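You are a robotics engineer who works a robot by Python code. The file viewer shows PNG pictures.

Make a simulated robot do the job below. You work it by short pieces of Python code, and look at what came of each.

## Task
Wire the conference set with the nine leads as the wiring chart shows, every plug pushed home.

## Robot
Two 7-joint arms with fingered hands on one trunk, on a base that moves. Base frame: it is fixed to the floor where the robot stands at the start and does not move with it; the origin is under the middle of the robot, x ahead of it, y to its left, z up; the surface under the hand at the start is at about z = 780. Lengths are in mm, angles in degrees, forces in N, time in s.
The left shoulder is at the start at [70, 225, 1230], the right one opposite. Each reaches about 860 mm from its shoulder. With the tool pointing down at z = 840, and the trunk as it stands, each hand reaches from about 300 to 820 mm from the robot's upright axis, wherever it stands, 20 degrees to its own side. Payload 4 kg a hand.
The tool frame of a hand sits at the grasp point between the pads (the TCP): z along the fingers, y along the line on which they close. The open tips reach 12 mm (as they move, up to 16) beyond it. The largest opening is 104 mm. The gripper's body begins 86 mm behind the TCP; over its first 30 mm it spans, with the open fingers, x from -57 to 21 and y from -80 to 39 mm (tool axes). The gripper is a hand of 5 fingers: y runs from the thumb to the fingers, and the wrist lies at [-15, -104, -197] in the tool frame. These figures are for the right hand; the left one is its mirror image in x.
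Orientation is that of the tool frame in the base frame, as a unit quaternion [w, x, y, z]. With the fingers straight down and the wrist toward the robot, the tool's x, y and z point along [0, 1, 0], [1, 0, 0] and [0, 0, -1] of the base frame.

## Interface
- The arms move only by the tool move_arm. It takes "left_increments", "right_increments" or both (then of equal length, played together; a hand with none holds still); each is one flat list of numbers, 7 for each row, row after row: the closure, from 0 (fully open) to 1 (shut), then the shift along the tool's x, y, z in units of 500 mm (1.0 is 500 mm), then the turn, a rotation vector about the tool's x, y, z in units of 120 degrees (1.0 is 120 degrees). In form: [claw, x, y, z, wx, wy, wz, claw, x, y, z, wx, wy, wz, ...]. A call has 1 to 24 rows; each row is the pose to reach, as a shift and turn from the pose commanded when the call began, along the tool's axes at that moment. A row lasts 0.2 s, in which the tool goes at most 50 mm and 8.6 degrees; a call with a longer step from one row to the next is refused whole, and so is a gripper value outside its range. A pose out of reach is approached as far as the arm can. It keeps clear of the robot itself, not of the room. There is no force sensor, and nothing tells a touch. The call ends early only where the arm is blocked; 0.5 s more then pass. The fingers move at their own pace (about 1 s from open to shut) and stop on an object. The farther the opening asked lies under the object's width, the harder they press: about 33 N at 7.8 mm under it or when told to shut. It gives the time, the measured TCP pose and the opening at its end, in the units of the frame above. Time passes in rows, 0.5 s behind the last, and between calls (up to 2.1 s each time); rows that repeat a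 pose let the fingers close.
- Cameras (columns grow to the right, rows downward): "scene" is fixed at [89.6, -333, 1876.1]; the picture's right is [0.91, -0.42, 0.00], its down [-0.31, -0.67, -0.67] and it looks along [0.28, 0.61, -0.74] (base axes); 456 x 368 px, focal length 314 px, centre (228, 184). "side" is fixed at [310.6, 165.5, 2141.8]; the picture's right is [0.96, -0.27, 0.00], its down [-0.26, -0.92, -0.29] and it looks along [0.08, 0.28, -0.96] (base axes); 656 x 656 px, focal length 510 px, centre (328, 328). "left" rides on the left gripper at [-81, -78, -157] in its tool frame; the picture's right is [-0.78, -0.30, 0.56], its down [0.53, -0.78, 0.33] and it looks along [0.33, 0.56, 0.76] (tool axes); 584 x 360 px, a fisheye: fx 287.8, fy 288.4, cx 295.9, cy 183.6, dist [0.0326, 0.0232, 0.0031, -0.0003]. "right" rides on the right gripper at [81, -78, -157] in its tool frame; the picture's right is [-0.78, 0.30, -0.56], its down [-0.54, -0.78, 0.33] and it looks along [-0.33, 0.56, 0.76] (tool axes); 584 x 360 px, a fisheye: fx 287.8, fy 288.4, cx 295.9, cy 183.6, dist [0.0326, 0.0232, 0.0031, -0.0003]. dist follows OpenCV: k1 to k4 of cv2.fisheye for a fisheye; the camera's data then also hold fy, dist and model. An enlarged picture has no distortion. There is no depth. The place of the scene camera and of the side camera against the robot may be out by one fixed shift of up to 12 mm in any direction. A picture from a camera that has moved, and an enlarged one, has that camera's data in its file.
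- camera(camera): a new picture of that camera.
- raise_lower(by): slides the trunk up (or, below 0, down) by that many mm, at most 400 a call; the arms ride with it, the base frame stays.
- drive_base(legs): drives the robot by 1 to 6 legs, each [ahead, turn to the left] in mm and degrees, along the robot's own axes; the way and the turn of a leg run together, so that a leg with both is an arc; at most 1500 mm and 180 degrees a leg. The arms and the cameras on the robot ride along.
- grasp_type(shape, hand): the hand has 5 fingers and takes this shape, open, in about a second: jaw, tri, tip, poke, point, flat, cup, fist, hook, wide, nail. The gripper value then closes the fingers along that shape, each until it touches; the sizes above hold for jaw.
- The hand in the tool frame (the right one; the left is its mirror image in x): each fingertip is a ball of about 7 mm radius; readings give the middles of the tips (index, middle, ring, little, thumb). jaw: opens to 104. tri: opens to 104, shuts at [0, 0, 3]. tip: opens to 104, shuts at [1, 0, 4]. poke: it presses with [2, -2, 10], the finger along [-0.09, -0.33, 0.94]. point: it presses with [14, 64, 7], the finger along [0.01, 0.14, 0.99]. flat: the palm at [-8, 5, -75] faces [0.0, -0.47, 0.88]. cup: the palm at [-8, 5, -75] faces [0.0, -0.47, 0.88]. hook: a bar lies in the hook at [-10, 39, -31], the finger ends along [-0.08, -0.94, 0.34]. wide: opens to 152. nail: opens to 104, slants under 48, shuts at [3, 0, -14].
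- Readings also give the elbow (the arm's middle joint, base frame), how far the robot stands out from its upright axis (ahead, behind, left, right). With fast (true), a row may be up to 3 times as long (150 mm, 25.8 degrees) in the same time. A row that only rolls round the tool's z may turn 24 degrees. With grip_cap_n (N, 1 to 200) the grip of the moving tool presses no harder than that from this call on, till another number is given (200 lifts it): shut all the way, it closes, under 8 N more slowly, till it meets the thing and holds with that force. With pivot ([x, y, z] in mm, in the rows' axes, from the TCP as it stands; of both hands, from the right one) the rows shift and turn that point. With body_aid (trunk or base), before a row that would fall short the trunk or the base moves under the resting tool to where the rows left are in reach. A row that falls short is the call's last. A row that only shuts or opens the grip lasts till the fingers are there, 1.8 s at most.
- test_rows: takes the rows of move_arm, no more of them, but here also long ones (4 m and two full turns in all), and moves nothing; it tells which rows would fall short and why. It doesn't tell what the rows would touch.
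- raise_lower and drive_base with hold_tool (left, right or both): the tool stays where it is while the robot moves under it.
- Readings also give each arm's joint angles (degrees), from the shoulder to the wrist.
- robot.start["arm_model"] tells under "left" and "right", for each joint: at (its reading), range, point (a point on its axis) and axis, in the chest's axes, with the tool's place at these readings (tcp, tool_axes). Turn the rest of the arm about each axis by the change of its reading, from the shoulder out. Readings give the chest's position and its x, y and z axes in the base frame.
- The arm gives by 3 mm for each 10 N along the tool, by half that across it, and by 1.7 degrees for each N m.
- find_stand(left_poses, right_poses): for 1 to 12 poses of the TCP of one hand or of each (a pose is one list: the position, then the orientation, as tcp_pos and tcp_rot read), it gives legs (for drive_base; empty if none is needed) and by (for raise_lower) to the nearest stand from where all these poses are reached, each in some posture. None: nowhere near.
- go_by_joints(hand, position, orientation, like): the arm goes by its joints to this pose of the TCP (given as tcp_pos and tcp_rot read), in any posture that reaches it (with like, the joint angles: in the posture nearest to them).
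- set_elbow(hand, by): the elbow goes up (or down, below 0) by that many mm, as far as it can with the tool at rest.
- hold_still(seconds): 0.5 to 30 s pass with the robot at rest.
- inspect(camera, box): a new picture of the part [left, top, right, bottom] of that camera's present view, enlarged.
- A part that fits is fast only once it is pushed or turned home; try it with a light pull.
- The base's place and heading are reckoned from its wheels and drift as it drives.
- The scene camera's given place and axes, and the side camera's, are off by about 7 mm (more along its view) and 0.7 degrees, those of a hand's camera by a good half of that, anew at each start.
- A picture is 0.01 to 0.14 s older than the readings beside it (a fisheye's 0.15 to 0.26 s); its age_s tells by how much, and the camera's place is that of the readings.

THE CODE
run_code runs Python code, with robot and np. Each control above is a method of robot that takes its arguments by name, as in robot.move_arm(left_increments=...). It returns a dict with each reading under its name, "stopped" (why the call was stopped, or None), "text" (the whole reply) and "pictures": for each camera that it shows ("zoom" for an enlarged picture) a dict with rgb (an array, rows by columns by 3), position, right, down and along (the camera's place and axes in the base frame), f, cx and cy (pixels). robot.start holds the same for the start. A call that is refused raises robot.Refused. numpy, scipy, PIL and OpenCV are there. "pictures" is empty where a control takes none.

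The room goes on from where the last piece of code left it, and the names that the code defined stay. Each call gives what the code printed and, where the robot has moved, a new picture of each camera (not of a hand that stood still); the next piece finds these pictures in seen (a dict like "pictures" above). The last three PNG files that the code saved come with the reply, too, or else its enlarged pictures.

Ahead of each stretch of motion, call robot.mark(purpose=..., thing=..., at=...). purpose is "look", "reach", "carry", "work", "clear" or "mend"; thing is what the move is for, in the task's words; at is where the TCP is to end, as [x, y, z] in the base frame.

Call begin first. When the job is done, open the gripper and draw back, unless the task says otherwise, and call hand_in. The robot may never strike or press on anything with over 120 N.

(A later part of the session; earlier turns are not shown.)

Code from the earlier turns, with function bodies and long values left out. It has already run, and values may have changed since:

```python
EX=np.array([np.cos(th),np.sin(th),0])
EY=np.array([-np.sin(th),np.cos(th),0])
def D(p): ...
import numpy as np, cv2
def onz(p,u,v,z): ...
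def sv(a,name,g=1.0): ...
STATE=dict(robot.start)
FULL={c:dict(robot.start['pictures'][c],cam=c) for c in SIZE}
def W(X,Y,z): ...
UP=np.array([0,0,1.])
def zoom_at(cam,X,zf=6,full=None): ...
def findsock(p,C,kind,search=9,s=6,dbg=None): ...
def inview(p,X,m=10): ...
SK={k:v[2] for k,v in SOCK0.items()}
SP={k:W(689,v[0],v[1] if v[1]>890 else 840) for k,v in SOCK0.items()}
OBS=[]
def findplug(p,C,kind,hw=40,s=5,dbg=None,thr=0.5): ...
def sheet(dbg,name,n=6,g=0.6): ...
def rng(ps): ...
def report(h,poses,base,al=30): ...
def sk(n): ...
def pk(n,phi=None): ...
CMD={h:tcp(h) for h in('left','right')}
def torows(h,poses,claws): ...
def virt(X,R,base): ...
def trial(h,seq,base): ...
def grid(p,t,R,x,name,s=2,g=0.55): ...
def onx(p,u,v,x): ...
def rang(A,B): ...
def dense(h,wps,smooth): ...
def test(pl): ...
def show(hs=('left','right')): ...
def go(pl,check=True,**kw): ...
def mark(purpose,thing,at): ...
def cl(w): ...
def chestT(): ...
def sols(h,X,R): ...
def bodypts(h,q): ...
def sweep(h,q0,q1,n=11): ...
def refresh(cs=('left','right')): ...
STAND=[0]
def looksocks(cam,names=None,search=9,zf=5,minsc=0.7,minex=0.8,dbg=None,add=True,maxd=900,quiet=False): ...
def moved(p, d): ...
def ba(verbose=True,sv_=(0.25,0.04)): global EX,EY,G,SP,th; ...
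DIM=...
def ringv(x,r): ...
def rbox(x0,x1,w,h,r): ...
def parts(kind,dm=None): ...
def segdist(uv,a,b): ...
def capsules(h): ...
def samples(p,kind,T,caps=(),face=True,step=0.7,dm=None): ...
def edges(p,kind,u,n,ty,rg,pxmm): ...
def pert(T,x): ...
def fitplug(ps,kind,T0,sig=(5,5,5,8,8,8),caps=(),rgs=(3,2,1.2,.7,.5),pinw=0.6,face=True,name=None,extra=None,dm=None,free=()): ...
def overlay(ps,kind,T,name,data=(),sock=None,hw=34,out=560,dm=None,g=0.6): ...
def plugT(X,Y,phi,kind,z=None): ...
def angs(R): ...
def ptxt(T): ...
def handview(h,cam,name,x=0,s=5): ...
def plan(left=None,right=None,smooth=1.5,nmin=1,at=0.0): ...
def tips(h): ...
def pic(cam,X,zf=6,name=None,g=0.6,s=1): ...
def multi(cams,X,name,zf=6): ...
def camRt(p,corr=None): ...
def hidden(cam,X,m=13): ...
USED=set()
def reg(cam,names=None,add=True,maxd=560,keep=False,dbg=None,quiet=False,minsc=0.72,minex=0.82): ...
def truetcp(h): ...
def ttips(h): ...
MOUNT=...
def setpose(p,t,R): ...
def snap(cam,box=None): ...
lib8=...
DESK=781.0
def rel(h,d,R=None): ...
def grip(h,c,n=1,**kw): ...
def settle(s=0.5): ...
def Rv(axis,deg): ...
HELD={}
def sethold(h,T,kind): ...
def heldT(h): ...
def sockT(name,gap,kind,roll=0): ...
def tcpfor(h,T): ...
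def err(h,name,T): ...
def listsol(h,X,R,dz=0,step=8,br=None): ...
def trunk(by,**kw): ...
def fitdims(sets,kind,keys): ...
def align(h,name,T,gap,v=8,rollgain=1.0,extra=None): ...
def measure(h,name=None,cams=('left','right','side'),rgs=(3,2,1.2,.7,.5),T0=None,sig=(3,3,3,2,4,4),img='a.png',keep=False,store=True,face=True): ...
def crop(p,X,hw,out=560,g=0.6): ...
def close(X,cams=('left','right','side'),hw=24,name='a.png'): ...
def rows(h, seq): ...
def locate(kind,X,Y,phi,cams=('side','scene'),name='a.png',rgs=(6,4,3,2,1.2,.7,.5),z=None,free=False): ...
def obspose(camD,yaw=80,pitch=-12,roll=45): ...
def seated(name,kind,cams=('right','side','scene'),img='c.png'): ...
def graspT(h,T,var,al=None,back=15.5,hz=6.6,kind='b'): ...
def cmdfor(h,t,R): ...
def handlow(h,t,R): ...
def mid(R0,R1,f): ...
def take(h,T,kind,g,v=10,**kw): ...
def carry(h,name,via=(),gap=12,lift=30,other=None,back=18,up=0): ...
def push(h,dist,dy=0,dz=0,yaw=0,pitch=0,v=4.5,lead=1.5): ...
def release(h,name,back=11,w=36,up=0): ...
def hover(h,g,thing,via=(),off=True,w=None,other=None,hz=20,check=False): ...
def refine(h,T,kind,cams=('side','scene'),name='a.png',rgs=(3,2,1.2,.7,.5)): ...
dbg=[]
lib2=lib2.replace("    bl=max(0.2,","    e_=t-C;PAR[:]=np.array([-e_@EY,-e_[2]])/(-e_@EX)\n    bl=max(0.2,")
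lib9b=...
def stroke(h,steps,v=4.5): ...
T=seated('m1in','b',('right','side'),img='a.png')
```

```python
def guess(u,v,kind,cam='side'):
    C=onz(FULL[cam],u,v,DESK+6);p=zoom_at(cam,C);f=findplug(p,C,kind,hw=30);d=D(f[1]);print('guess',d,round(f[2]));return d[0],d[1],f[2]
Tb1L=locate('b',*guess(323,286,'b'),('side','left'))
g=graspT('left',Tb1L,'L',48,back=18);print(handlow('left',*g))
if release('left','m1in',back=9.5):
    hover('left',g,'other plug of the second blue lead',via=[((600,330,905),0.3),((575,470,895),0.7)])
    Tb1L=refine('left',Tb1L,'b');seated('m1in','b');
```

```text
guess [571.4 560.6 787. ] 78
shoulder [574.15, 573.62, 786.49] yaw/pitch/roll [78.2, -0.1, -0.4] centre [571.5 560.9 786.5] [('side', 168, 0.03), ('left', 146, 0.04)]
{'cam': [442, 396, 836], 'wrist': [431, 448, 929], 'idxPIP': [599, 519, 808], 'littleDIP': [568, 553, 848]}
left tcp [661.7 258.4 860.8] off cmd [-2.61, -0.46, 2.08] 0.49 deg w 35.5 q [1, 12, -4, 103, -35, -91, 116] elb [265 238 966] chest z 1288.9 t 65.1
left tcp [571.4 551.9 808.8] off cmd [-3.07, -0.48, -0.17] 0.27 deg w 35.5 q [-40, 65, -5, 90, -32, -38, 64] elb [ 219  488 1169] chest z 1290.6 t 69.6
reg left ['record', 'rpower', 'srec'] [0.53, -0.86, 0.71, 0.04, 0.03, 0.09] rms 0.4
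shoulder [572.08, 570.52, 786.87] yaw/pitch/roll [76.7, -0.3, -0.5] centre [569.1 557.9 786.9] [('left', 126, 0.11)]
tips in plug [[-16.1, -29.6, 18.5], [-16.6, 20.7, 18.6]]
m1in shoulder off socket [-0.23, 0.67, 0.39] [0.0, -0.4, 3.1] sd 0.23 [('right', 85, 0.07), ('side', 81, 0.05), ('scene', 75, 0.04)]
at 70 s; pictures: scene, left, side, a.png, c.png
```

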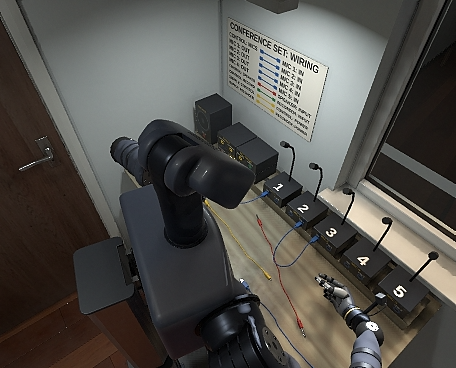

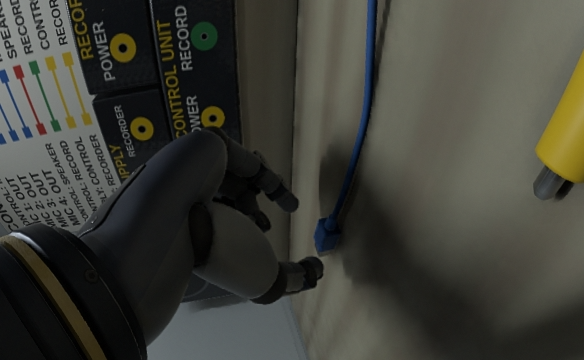

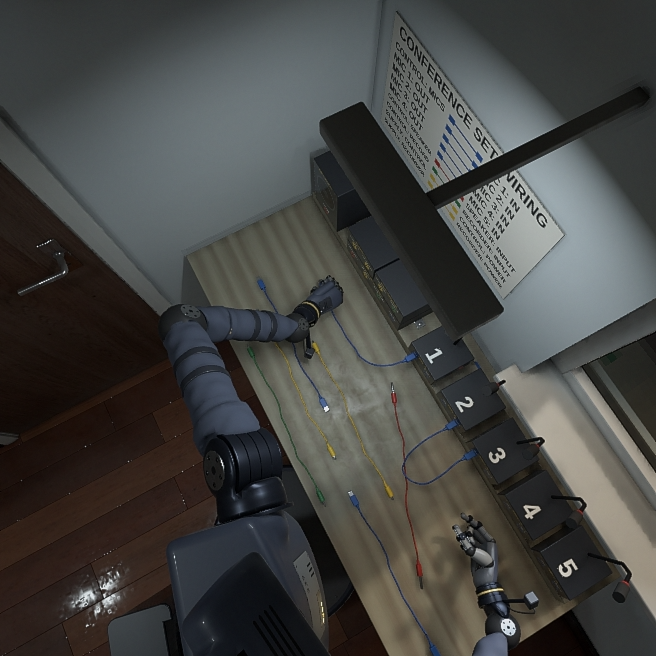

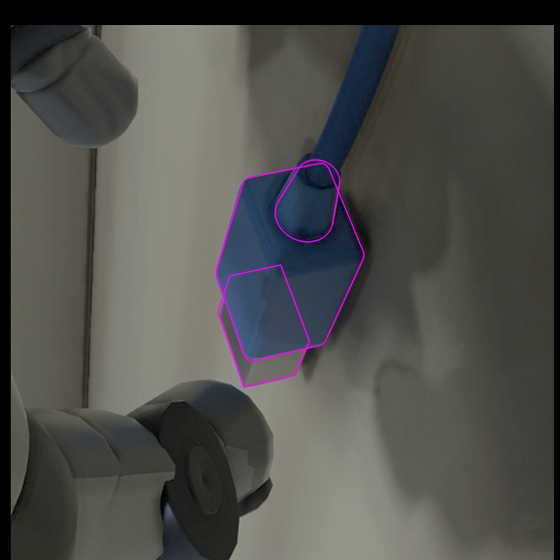

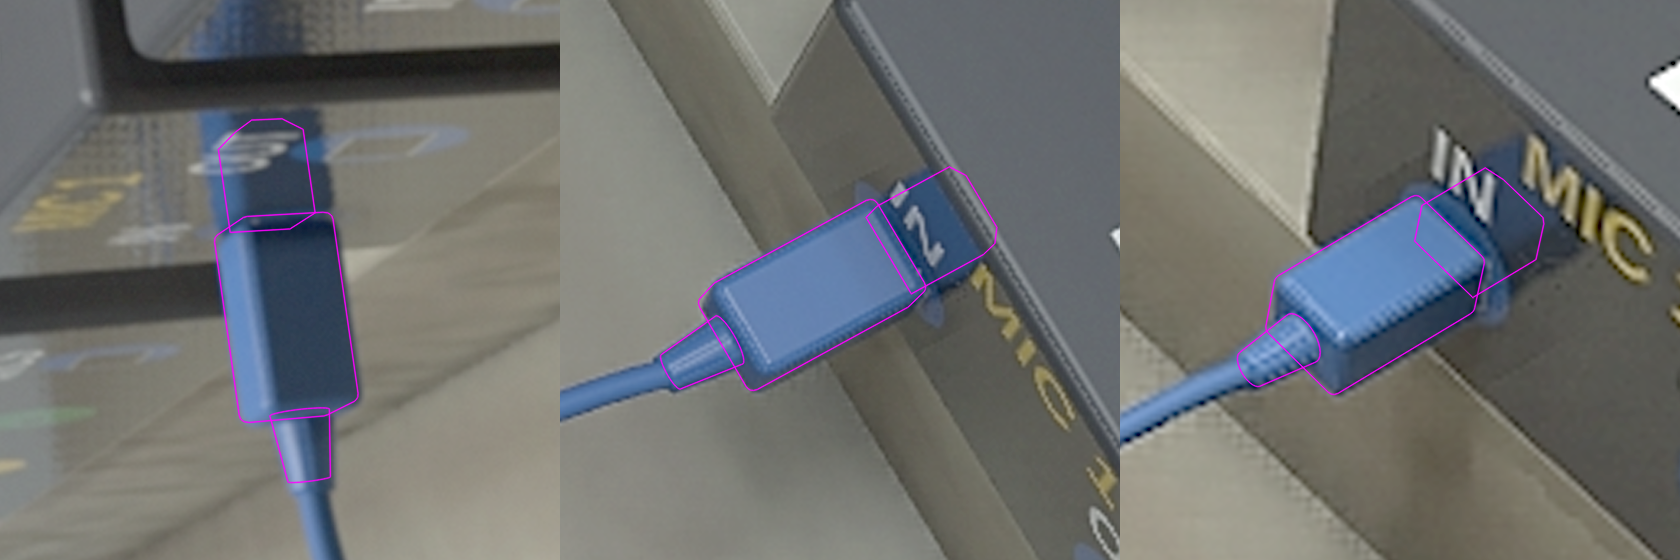

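```python
Tb1L=plugT(571.4,560.8,78.0,'b',786.5);g=graspT('left',Tb1L,'L',48,back=18)
print(np.round([Tb1L[1].T@(x-Tb1L[0]) for x in ttips('left')],1).tolist())
if take('left',Tb1L,'b',g):
    mark('carry','blue lead to CONTROL: MICS',SP['mics']-EX*40)
    if carry('left','mics',via=[((575,490,868),0.45),((595,410,866),0.8)]):
        T,ps=measure('left','mics',rgs=(4,3,2,1.2,.7,.5))
```

```text
[[-20.0, -27.7, 19.2], [-19.4, 22.6, 18.8]]
left tcp [568.9 553.  791.5] off cmd [-3.69, -1.97, 0.21] 0.31 deg w 9.3 q [-36, 62, -7, 87, -35, -36, 64] elb [ 217  476 1151] chest z 1290.6 t 72.2
tips in plug [[-19.4, -13.4, 1.1], [-19.1, 9.7, 2.2]]
left tcp [631.  377.7 859.1] off cmd [-3.86, -0.95, 1.16] 0.21 deg w 9.2 q [-27, 50, 18, 82, -60, 50, 33] elb [ 207  447 1099] chest z 1290.0 t 75.5
left 2 [2.24, -0.63, -0.07, 0.05, 0.07, -0.15] | right 3 [0.48, -1.43, 1.02, -0.02, 0.14, -0.08] | 
tip off socket (X,Y,z) [-16.94, 1.25, 0.14]  yaw/pitch/roll [-3.3, 0.9, 1.4] sd [0.2, 0.4, 0.2, 0.8, 0.4, 1.1] [('left', 43, 0.11), ('right', 132, 0.07), ('side', 34, 0.22)] [[-0.7, -0.1, -0.5], [-0.0, 0.0, 0.0], [0.0, 0.0, 0.0]]
moved in hand [-3.7, 0.4, 0.2] [1.4, -0.9, -3.4] tips in plug [[-14.9, -12.8, 1.4], [-16.0, 10.3, 2.0]]
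at 76 s; pictures: scene, left, side, a.png
```

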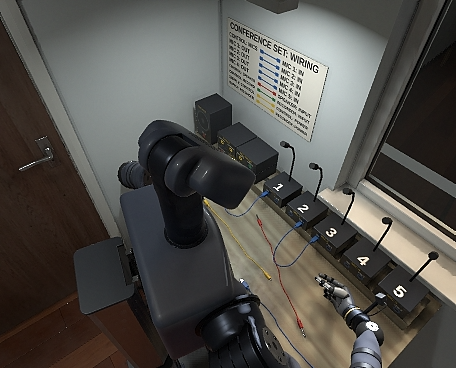

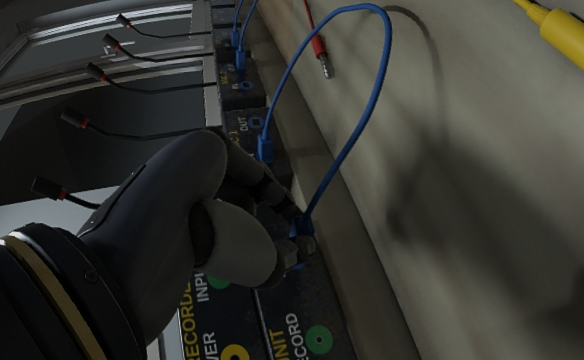

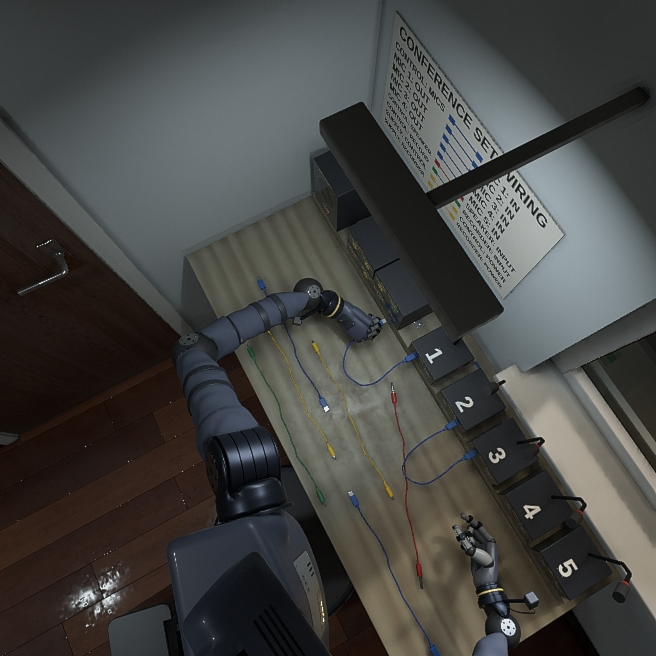

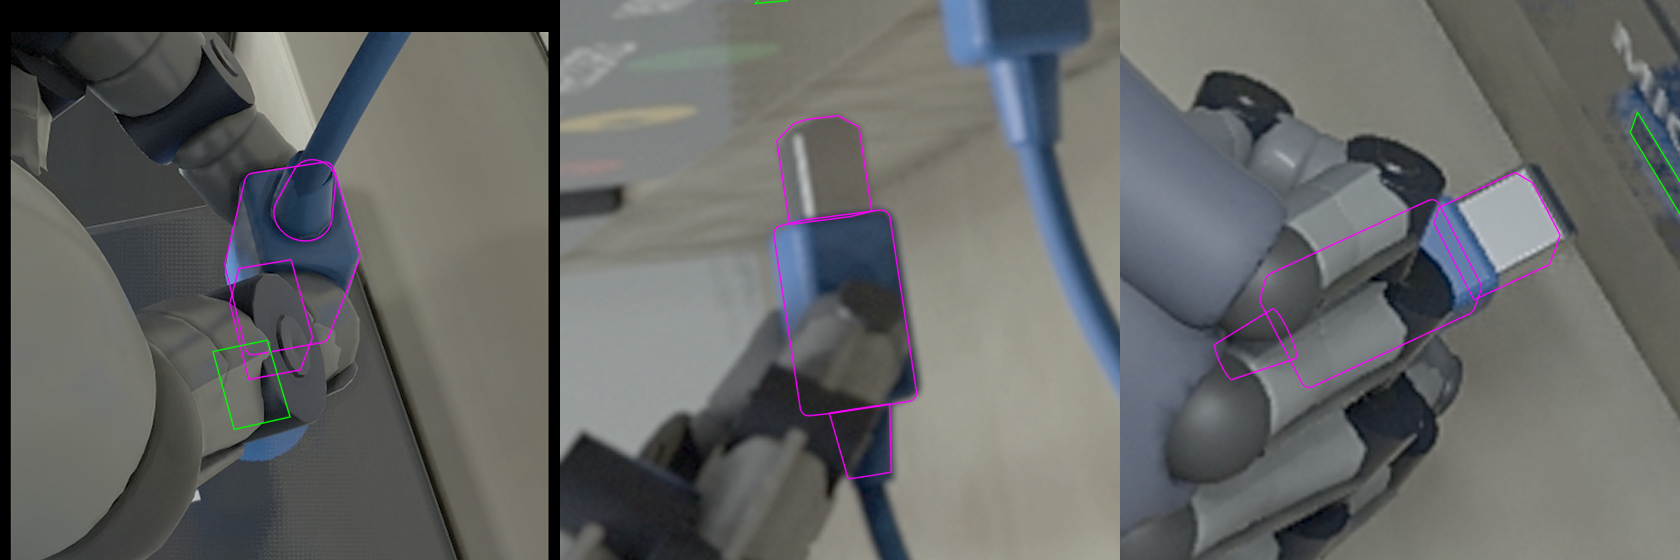

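```python
import inspect as _i
def looksocks(cam,names=None,search=9,zf=5,minsc=0.7,minex=0.8,dbg=None,add=True,maxd=900,quiet=False):
    FULL[cam]=snap(cam);f=FULL[cam];pics=[];out=[]
    key=(cam,0 if cam in('scene','side') else tuple(np.round(f['position'],1)))
    for k in names or SP:
        C=SP[k];o=camRt(f)[1];ci=(C-o)@EX/np.linalg.norm(C-o)
        if not inview(f,C,6) or (cam in('left','right') and np.linalg.norm(C-o)>maxd) or ci<0.085: continue
        ok=lambda p:all(inview(p,C+a*EY+b*UP,3) for a in(-15,15) for b in(-15,15))
        p=next((p for p in pics if ok(p)),None)
        if p is None: p=zoom_at(cam,C,(6 if np.linalg.norm(C-o)>330 else zf) if cam in('left','right') else 6);p['view']=key;p['stand']=STAND[0];pics.append(p)
        uv,X,sc,ex=findsock(p,C,SK[k],search=search if ci>0.25 else 14,dbg=dbg);gz=ci<0.22
        good=sc>(0.42 if gz else minsc) and ex>(0.68 if gz else minex) and abs(X[2]-C[2])<4
        if not quiet: print(cam,k,np.round(D(X-C)[1:],1),'%.2f %.2f'%(sc,ex),'' if good else 'rejected')
        if good: out.append((p,k,uv))
    if add: OBS.extend(out)
    return out
lib8=lib8.replace("f=least_squares(res,x0);REG","f=least_squares(res,x0);f=least_squares(lambda x:(lambda r:np.r_[r[:6],np.sign(r[6:])*2*np.sqrt(np.log1p((r[6:]/2)**2))])(res(x)),f.x);REG")
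_U=USED;exec(lib8[lib8.index('def hidden'):]);USED=_U
dbg=[];o=looksocks('right',[k for k in SP if k not in USED and not hidden('right',SP[k])],search=6,add=False,maxd=1200,dbg=dbg);sheet(dbg,'b.png',12)
lib9b=lib9b.replace("sn[c]=0.15 if len(o)>=3 and c!=h","sn[c]=0.3 if len(o)>=3 and c!=h").replace("keep=(keep or c!=h)","keep=(keep and c==h)");exec(lib9b)
T,ps=measure('left','mics',rgs=(3,2,1.2,.7,.5))
```

```text
right m1out [-3.1  1.1] 0.49 0.56 rejected
right m2in [-2.  1.] 0.52 0.75 
right m3out [-0.1  0.2] 0.88 0.95 
right m4in [ 0.1 -0. ] 0.91 0.96 
right m4out [ 0.1 -0.2] 0.91 0.96 
right mics [-4.8  1.7] 0.59 0.80 
right record [-8.4  2.1] 0.24 0.83 rejected
right cpower [-8.9  2.3] 0.55 0.86 
right cspk [-10.9   2.6] 0.43 0.79 
right rinput [-5.1  1.3] 0.39 0.87 rejected
right rpower [-6.6  1.3] 0.57 0.86 
right srec [-8.5  1.5] 0.58 0.84 
right sctl [-10.3   1.6] 0.53 0.84 
right spk [-15.4   3.1] 0.36 0.80 rejected
left 2 [2.21, -0.61, -0.05, 0.04, 0.08, -0.15] | right 10 [0.26, -1.47, 0.71, -0.06, 0.23, -0.13] | 
tip off socket (X,Y,z) [-17.41, 1.14, -0.31]  yaw/pitch/roll [-3.9, 1.1, 1.9] sd [0.3, 0.4, 0.3, 0.8, 0.4, 1.0] [('left', 42, 0.08), ('right', 129, 0.07), ('side', 30, 0.34)] [[-0.4, -0.2, 0.2], [-0.2, 0.0, -0.1], [0.1, 0.0, 0.0]]
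moved in hand [-0.2, -0.1, 0.2] [0.5, -0.2, -0.6] tips in plug [[-14.6, -12.9, 1.4], [-15.9, 10.2, 1.8]]
at 76 s; pictures: b.png, a.png
```

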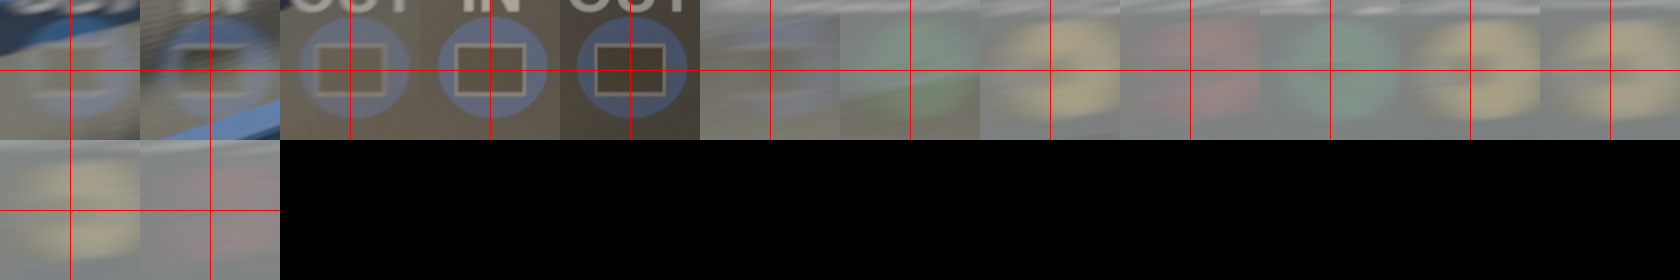

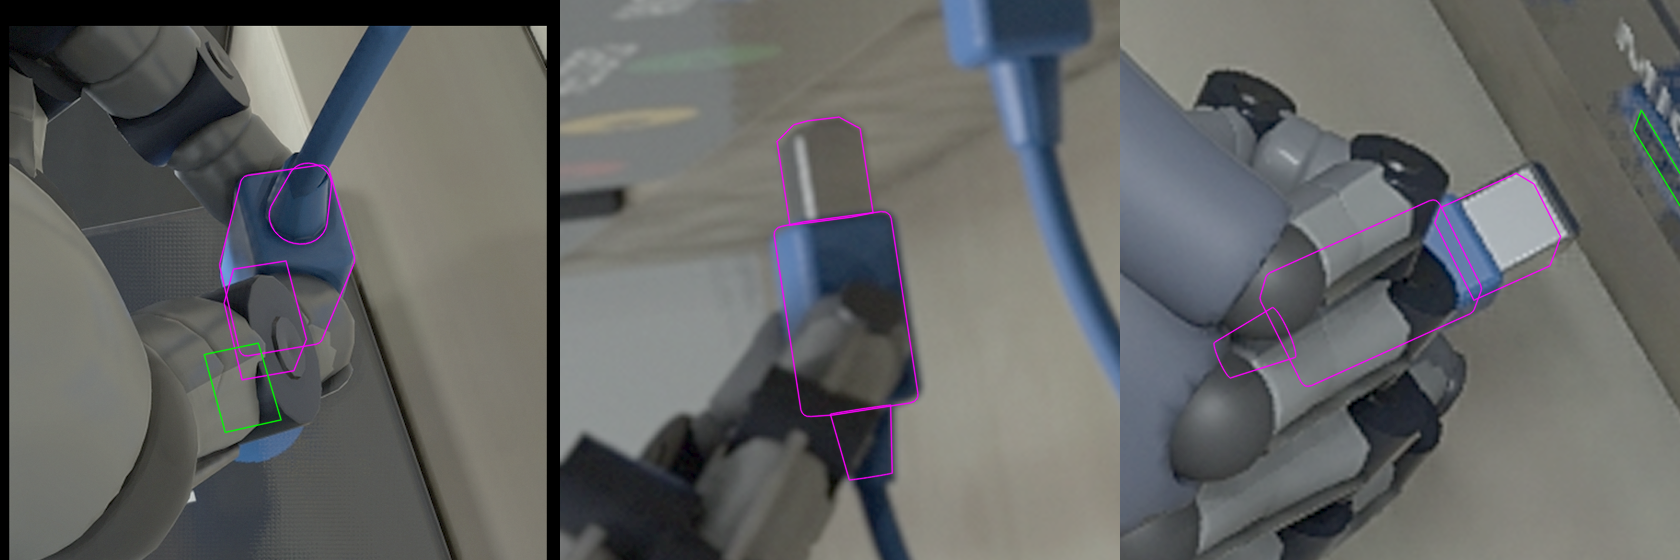

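```python
settle();show(['left'])
T,ps=measure('left','mics',rgs=(3,2,1.2,.7,.5))
```

```text
left tcp [630.6 377.7 859. ] off cmd [-4.25, -0.87, 1.06] 0.17 deg w 9.2 q [-27, 50, 18, 83, -60, 50, 33] elb [ 206  448 1098] chest z 1290.0 t 76.0
left 2 [0.52, 0.11, 0.28, -0.02, 0.11, 0.08] | right 10 [0.33, -1.31, 0.62, -0.07, 0.2, -0.15] | 
tip off socket (X,Y,z) [-14.69, 1.52, 0.36]  yaw/pitch/roll [-0.8, 0.3, 3.2] sd [0.2, 0.3, 0.3, 0.8, 0.5, 1.2] [('left', 35, 0.05), ('right', 138, 0.06), ('side', 43, 0.16)] [[-0.1, 0.1, -0.1], [0.1, -0.0, 0.0], [-0.0, -0.0, -0.0]]
moved in hand [2.4, -0.2, -1.1] [1.2, 0.8, 3.0] tips in plug [[-17.7, -11.8, 2.5], [-17.8, 11.4, 2.4]]
at 76 s; pictures: scene, side, a.png
```

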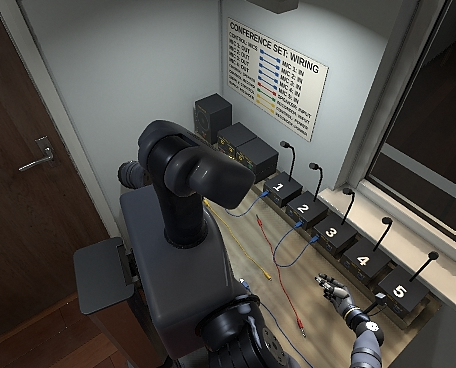

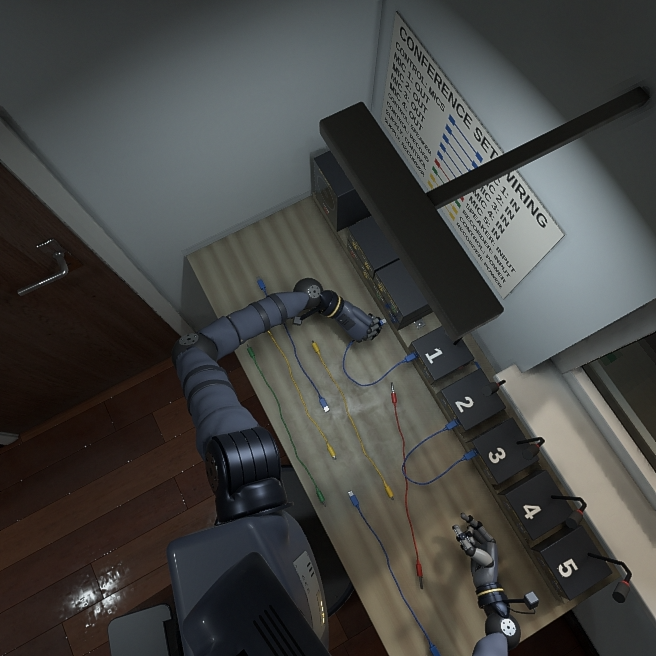

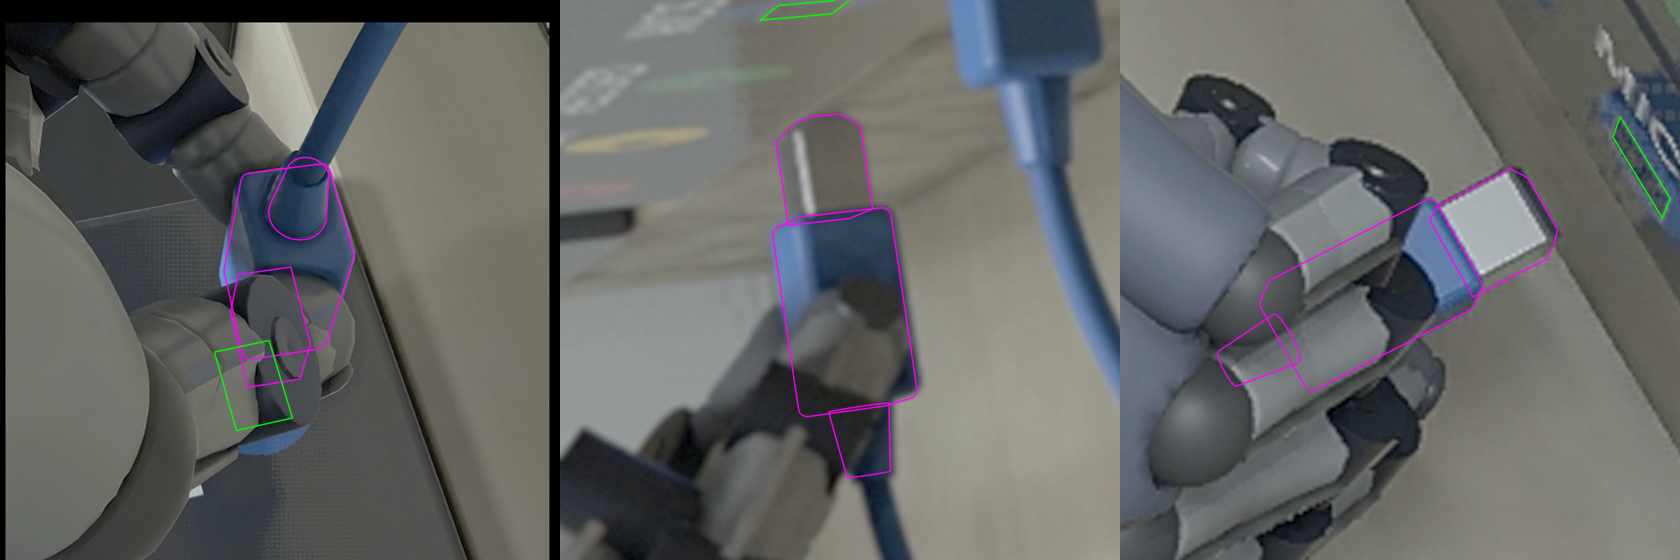

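```python
lib12=r'''
def insert(h,name,T,over=10.5,dy=0.0,dz=0.0,yaw=0.0,v=4.8,rollgain=0.7,part=None):
    k=HELD[h][2];t1,R1,_,_=align(h,name,T,3,rollgain=rollgain);pl_=DIM[k]['pl'];tot=3+pl_+over if part is None else 3+part
    mark('work','plug into '+name,SP[name]-EX*16)
    wp=[(t1,R1,None,4),(t1+EX*min(8,tot-.5),R1,None,3.5),(t1+EX*tot+EY*dy+UP*dz,Rv(UP,yaw)@R1,None,v)]
    ok=go(plan(**{h:wp},smooth=1));settle();return ok
def check(h,name,kind,cams=('left','right','side')):
    for c in MOUNT: reg(c,add=False,maxd=560 if c==h else 1150,quiet=True)
    try: seated(name,kind,cams,img='a.png')
    except Exception as e: print('no fit',e)
    close(SP[name]-EX*8,cams,hw=22,name='b.png');print(STATE[h+'_fingertips'][0],STATE[h+'_fingertips'][4])
_m=measure
def measure2(h,name,**kw):
    settle();return _m(h,name,**kw)
_r=refine
def refine2(h,T,kind,**kw):
    settle();return _r(h,T,kind,**kw)
'''
exec(lib12)
insert('left','mics',T,dy=0.6);check('left','mics','b')
```

```text
left tcp [662.3 375.5 858.6] off cmd [-10.96, -1.92, 0.92] 0.31 deg w 11.1 q [-18, 50, 13, 76, -61, 53, 35] elb [ 238  439 1087] chest z 1289.7 t 78.4
mics shoulder off socket [-2.56, 0.06, 0.14] [-0.9, -0.4, -4.3] sd 1.44 [('left', 44, 0.08)]
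[-0.5, 13.9, 4.2] [-1.4, -9.1, 2.0]
at 79 s; pictures: scene, left, side, a.png, b.png
```

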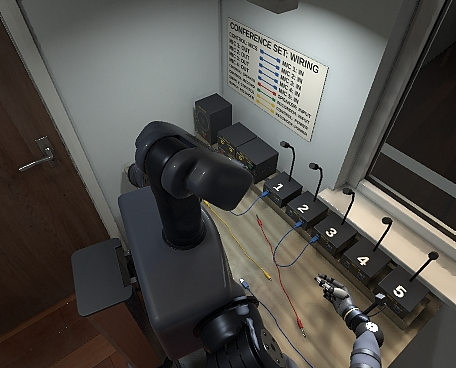

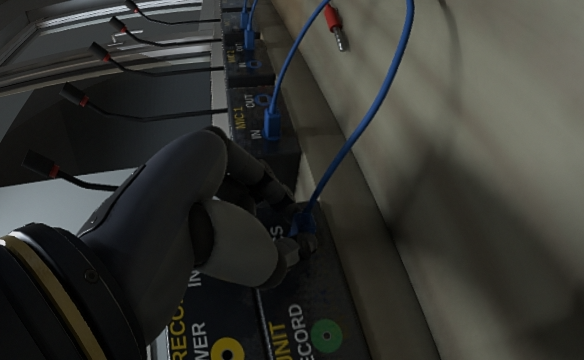

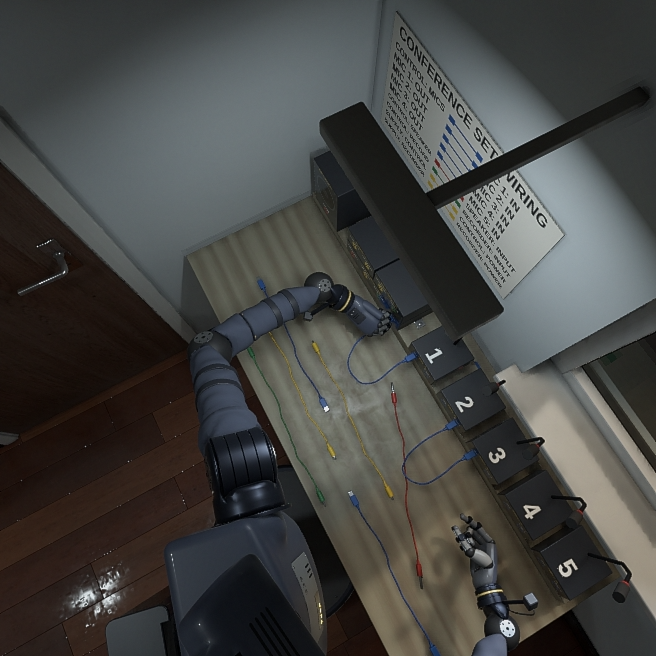

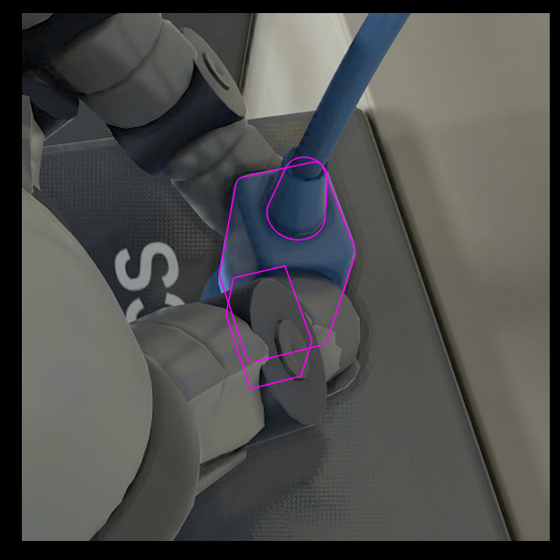

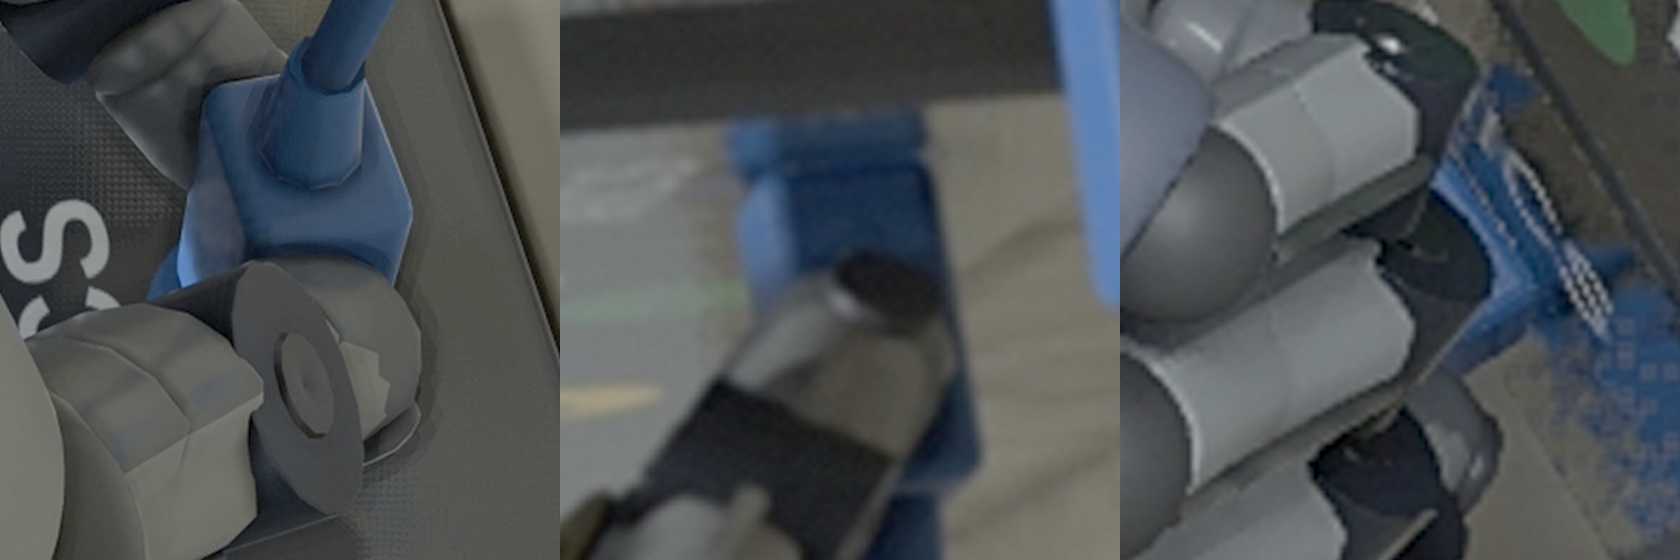

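```python
p=snap('side',[335,365,485,515]);sv(cv2.resize(255*(p['rgb']/255.)**0.6,None,fx=1.4,fy=1.4),'a.png')
pic('right',W(500,20,790),3.5,'b.png')
TrL=locate('r',588,194,68,('side','scene','right'),'c.png')
for uv in((403,467),(346,362),(362,383)): print(D(onz(FULL['side'],*uv,790)))
```

```text
shoulder [592.69, 205.52, 786.59] yaw/pitch/roll [67.8, -0.4, -0.0] centre [587.8 193.5 786.7] [('side', 204, 0.06), ('scene', 175, 0.03), ('right', 95, 0.09)]
[516.8  29.7 790. ]
[522.9 340.  790. ]
[532.4 269.  790. ]
at 79 s; pictures: a.png, b.png, c.png
```

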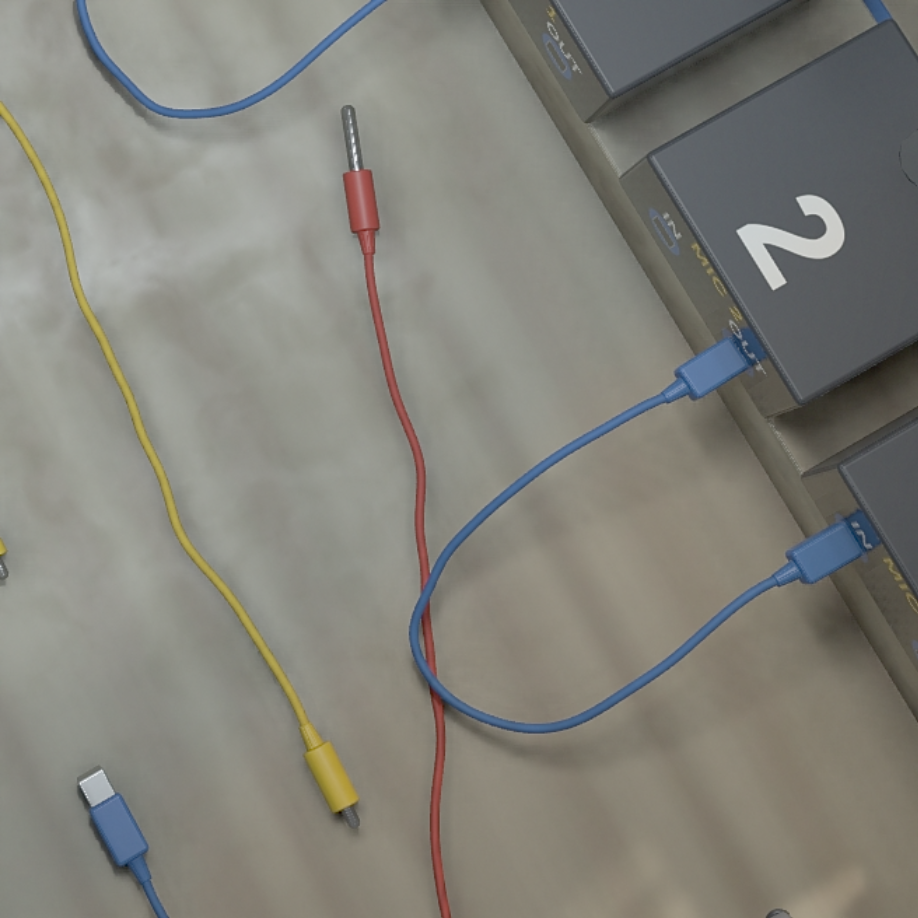

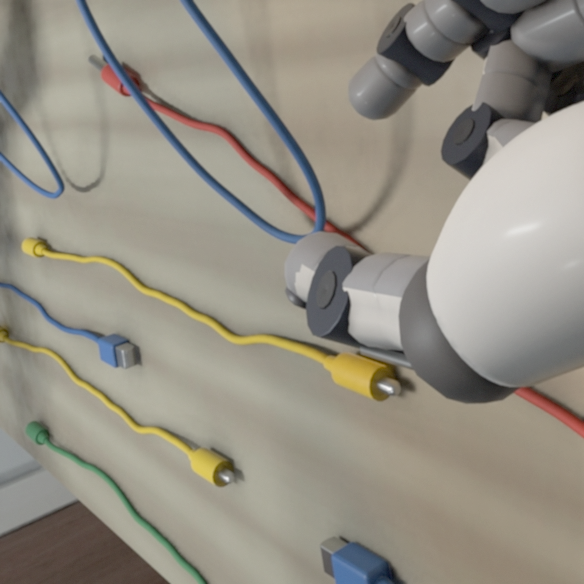

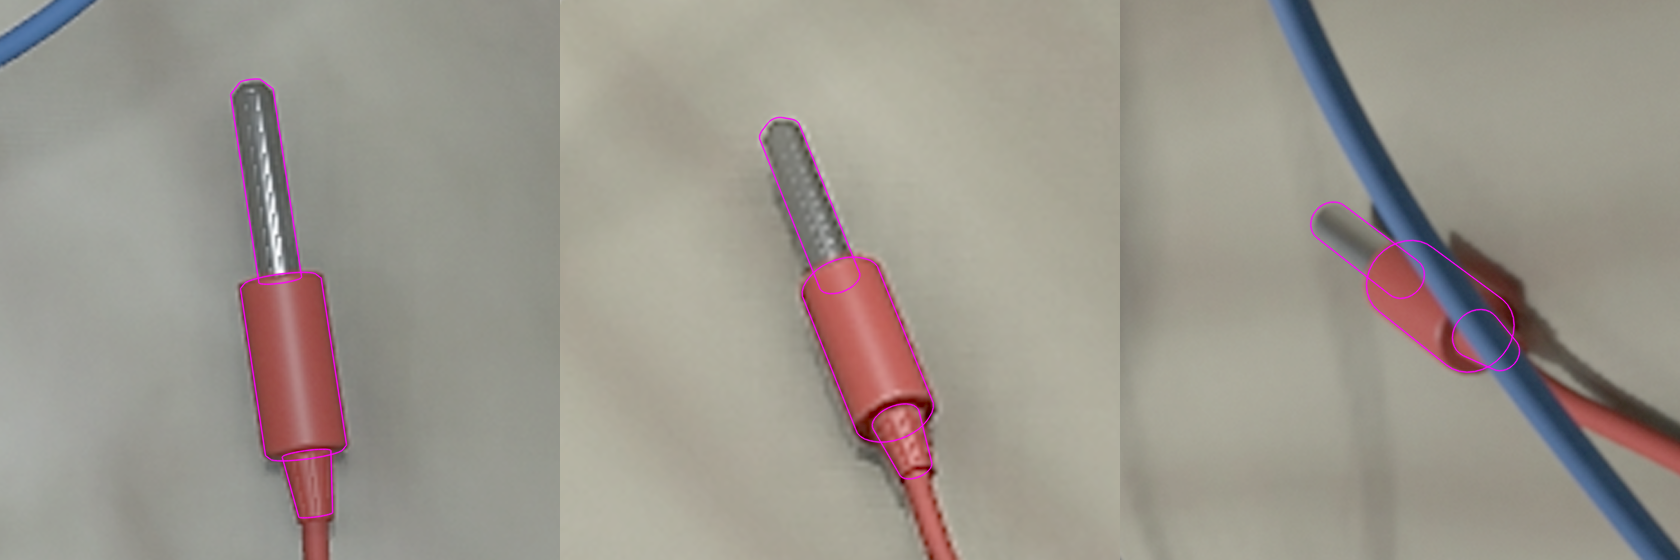

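```python
g=graspT('left',TrL,'L',48,back=16,hz=6.0);print(handlow('left',*g))
if release('left','mics',back=9.5):
    hover('left',g,'left plug of the red lead',via=[((610,330,915),0.3),((585,230,900),0.75)])
    TrL2=refine2('left',TrL,'r',cams=('side','scene','right'));reg('right',add=False,maxd=1150,quiet=True);seated('mics','b');
print(np.round([TrL[1].T@(x-TrL[0]) for x in ttips('left')],1).tolist())
Hs=(g[1].T@(TrL[0]-g[0]),g[1].T@TrL[1])
for roll in (60,75):
    Tt=sockT('spk',7,'r',roll);Rf=Tt[1]@Hs[1].T;tf=Tt[0]-Rf@Hs[0];print(roll,D(tf),handlow('left',tf,Rf))
    wp=[(W(583,182,835),g[1]),(W(530,200,930),mid(g[1],Rf,.1)),(W(520,330,1080),mid(g[1],Rf,.3)),(W(505,480,1220),mid(g[1],Rf,.5)),(W(540,660,1040),mid(g[1],Rf,.8)),(tf-EX*30+UP*20,Rf),(tf,Rf),(tf+EX*48,Rf)]
    print(test(plan(left=wp)))
```

```text
{'cam': [432, 56, 836], 'wrist': [430, 109, 928], 'idxPIP': [608, 149, 807], 'littleDIP': [583, 188, 847]}
left tcp [660.3 376.3 857.8] off cmd [-3.44, -1.16, 0.12] 0.51 deg w 35.7 q [-19, 50, 14, 77, -61, 52, 34] elb [ 235  440 1088] chest z 1289.1 t 80.8
left tcp [588.8 188.  812. ] off cmd [-1.62, -1.68, 1.82] 0.43 deg w 35.5 q [-10, 29, -30, 109, -41, -68, 23] elb [221 332 999] chest z 1289.3 t 84.4
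reg left ['m2in', 'rinput', 'rpower'] [1.21, -0.48, 1.01, 0.11, 0.11, 0.06] rms 0.3
shoulder [592.72, 205.37, 786.55] yaw/pitch/roll [67.9, -0.3, 0.0] centre [587.8 193.3 786.6] [('left', 103, 0.1), ('side', 140, 0.05), ('right', 94, 0.11)]
tips in plug [[-15.5, -28.3, 21.6], [-15.0, 22.9, 20.8]]
mics shoulder off socket [0.08, -0.01, 0.07] [2.2, 0.1, 0.2] sd 0.25 [('right', 81, 0.06), ('side', 80, 0.06)]
[[-15.6, -28.5, 21.5], [-15.2, 22.8, 20.7]]
60 [623.9 736.9 854.1] {'cam': [443, 743, 957], 'wrist': [490, 674, 1022], 'idxPIP': [596, 703, 832], 'littleDIP': [621, 687, 884]}
['left hand would fall short: row 5, 6, 7, 8, 9, 10, 11, 12, 13, 14, 15, 16, 17 (row 5: joint 4 at its end (1 is at the shoulder); short by 40.0 mm and 3.0 degrees; another posture of the arm reaches the last pose; with body_aid the robot looks for a place from which the rows are in reach)']
False
75 [623.9 736.7 853.4] {'cam': [443, 716, 954], 'wrist': [490, 632, 999], 'idxPIP': [596, 710, 823], 'littleDIP': [621, 681, 870]}
['left hand would fall short: row 5, 6, 7, 8, 9, 10, 11, 12, 13, 14, 15, 16, 17 (row 5: joint 4 at its end (1 is at the shoulder); short by 37.0 mm and 4.0 degrees; another posture of the arm reaches the last pose; with body_aid the robot looks for a place from which the rows are in reach)']
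False
at 85 s; pictures: scene, left, side, a.png, c.png
```

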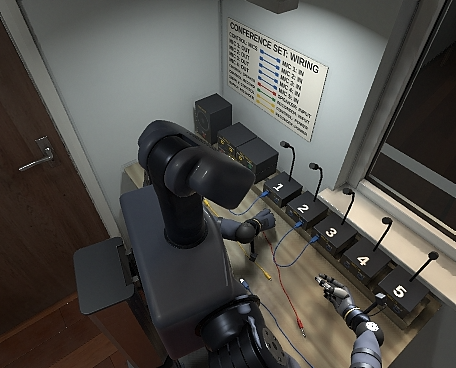

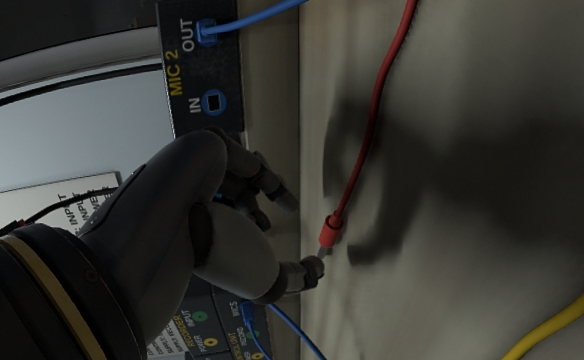

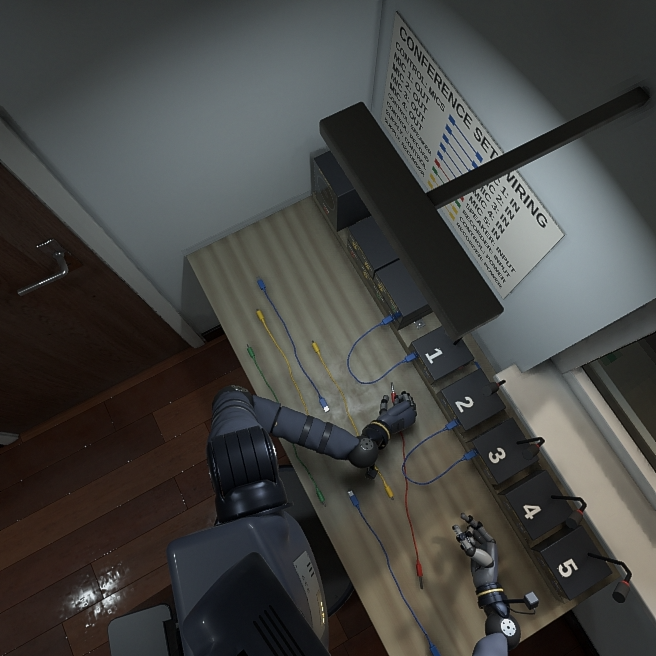

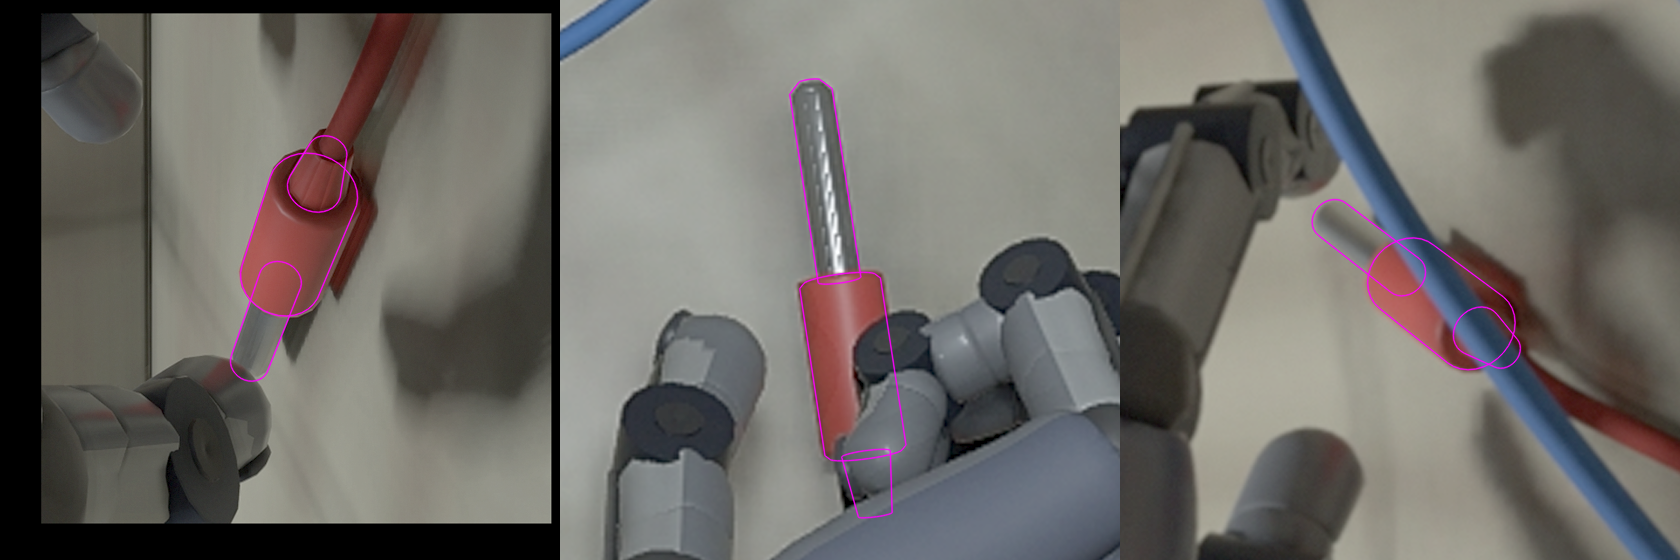

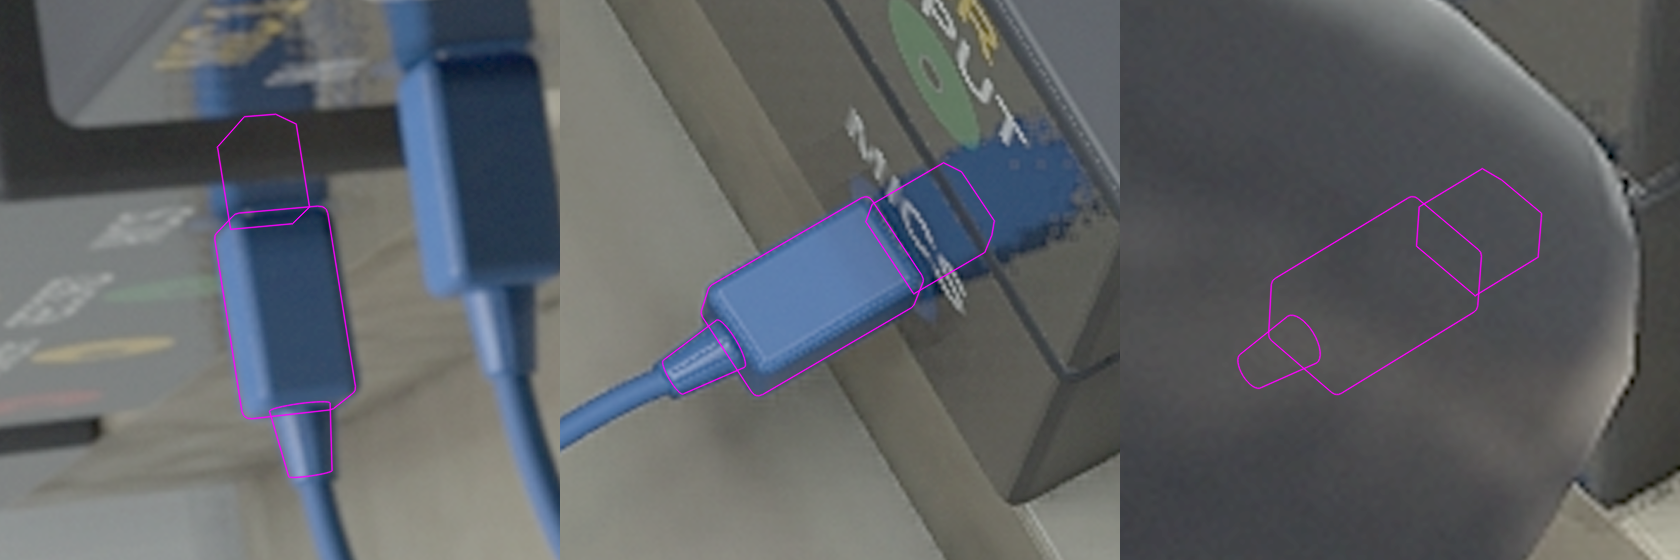

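```python
TrL=TrL2;g=graspT('left',TrL,'L',48,back=16,hz=6.0)
def redpath(R0,tf,Rf):
    return [(W(583,182,835),R0,None,20),(W(515,215,885),mid(R0,Rf,.08)),(W(495,400,940),mid(R0,Rf,.25)),(W(500,590,1070),mid(R0,Rf,.5)),(W(505,625,1190),mid(R0,Rf,.65),None,30),(W(550,700,1010),mid(R0,Rf,.85),None,32),(tf-EX*25+UP*15,Rf,None,32),(tf,Rf,None,14)]
for roll in (60,75):
    Tt=sockT('spk',8,'r',roll);Rf=Tt[1]@Hs[1].T;tf=Tt[0]-Rf@Hs[0]
    print(roll,test(plan(left=redpath(g[1],tf,Rf)+[(tf+EX*50,Rf)])));listsol('left',tf+EX*40,Rf,step=32)
```

```text
60 True
L 639
4.0 [  26   53   53   15 -143   51  -21] elbow [ 374  427 1129] chest [ 162  498 -159]
36.0 [  21   56   26   15 -114   48  -18] elbow [ 365  435 1133] chest [ 151  504 -155]
68.0 [ 20  60  -4  15 -83  43 -17] elbow [ 360  443 1143] chest [ 144  511 -145]
100.0 [ 23  64 -39  15 -49  39 -19] elbow [ 362  449 1155] chest [ 145  517 -133]
132.0 [ 32  66 -78  15 -13  37 -25] elbow [ 369  450 1166] chest [ 152  520 -122]
-28.0 [ 32  51  80  15   7 -53 152] elbow [ 386  421 1132] chest [ 175  495 -157]
4.0 [ 26  53  53  15  36 -51 158] elbow [ 374  427 1129] chest [ 162  498 -159]
36.0 [ 21  56  26  15  65 -48 161] elbow [ 365  435 1133] chest [ 151  504 -155]
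68.0 [ 20  60  -4  15  96 -43 162] elbow [ 360  443 1143] chest [ 144  511 -145]
100.0 [ 23  64 -39  15 130 -39 160] elbow [ 362  449 1155] chest [ 145  517 -133]
75 True
L 618
4.0 [  17   40   58   38 -153   45  -18] elbow [ 354  384 1064] chest [ 152  452 -224]
36.0 [   7   47   35   38 -132   39   -6] elbow [ 322  415 1078] chest [ 113  475 -210]
68.0 [   1   56   10   38 -110   30    3] elbow [ 307  445 1111] chest [  93  502 -177]
100.0 [  3  66 -22  38 -82  19   6] elbow [ 316  466 1152] chest [  96  524 -136]
132.0 [ 25  73 -73  38 -30  10 -16] elbow [ 344  471 1190] chest [122 535 -99]
-28.0 [ 29  37  81  38   5 -48 147] elbow [ 395  362 1073] chest [ 196  440 -216]
4.0 [ 17  40  58  38  26 -45 161] elbow [ 354  384 1064] chest [ 152  452 -224]
132.0 [ 25  73 -73  38 149 -10 163] elbow [ 344  471 1190] chest [122 535 -99]
at 85 s; pictures: scene, side
```

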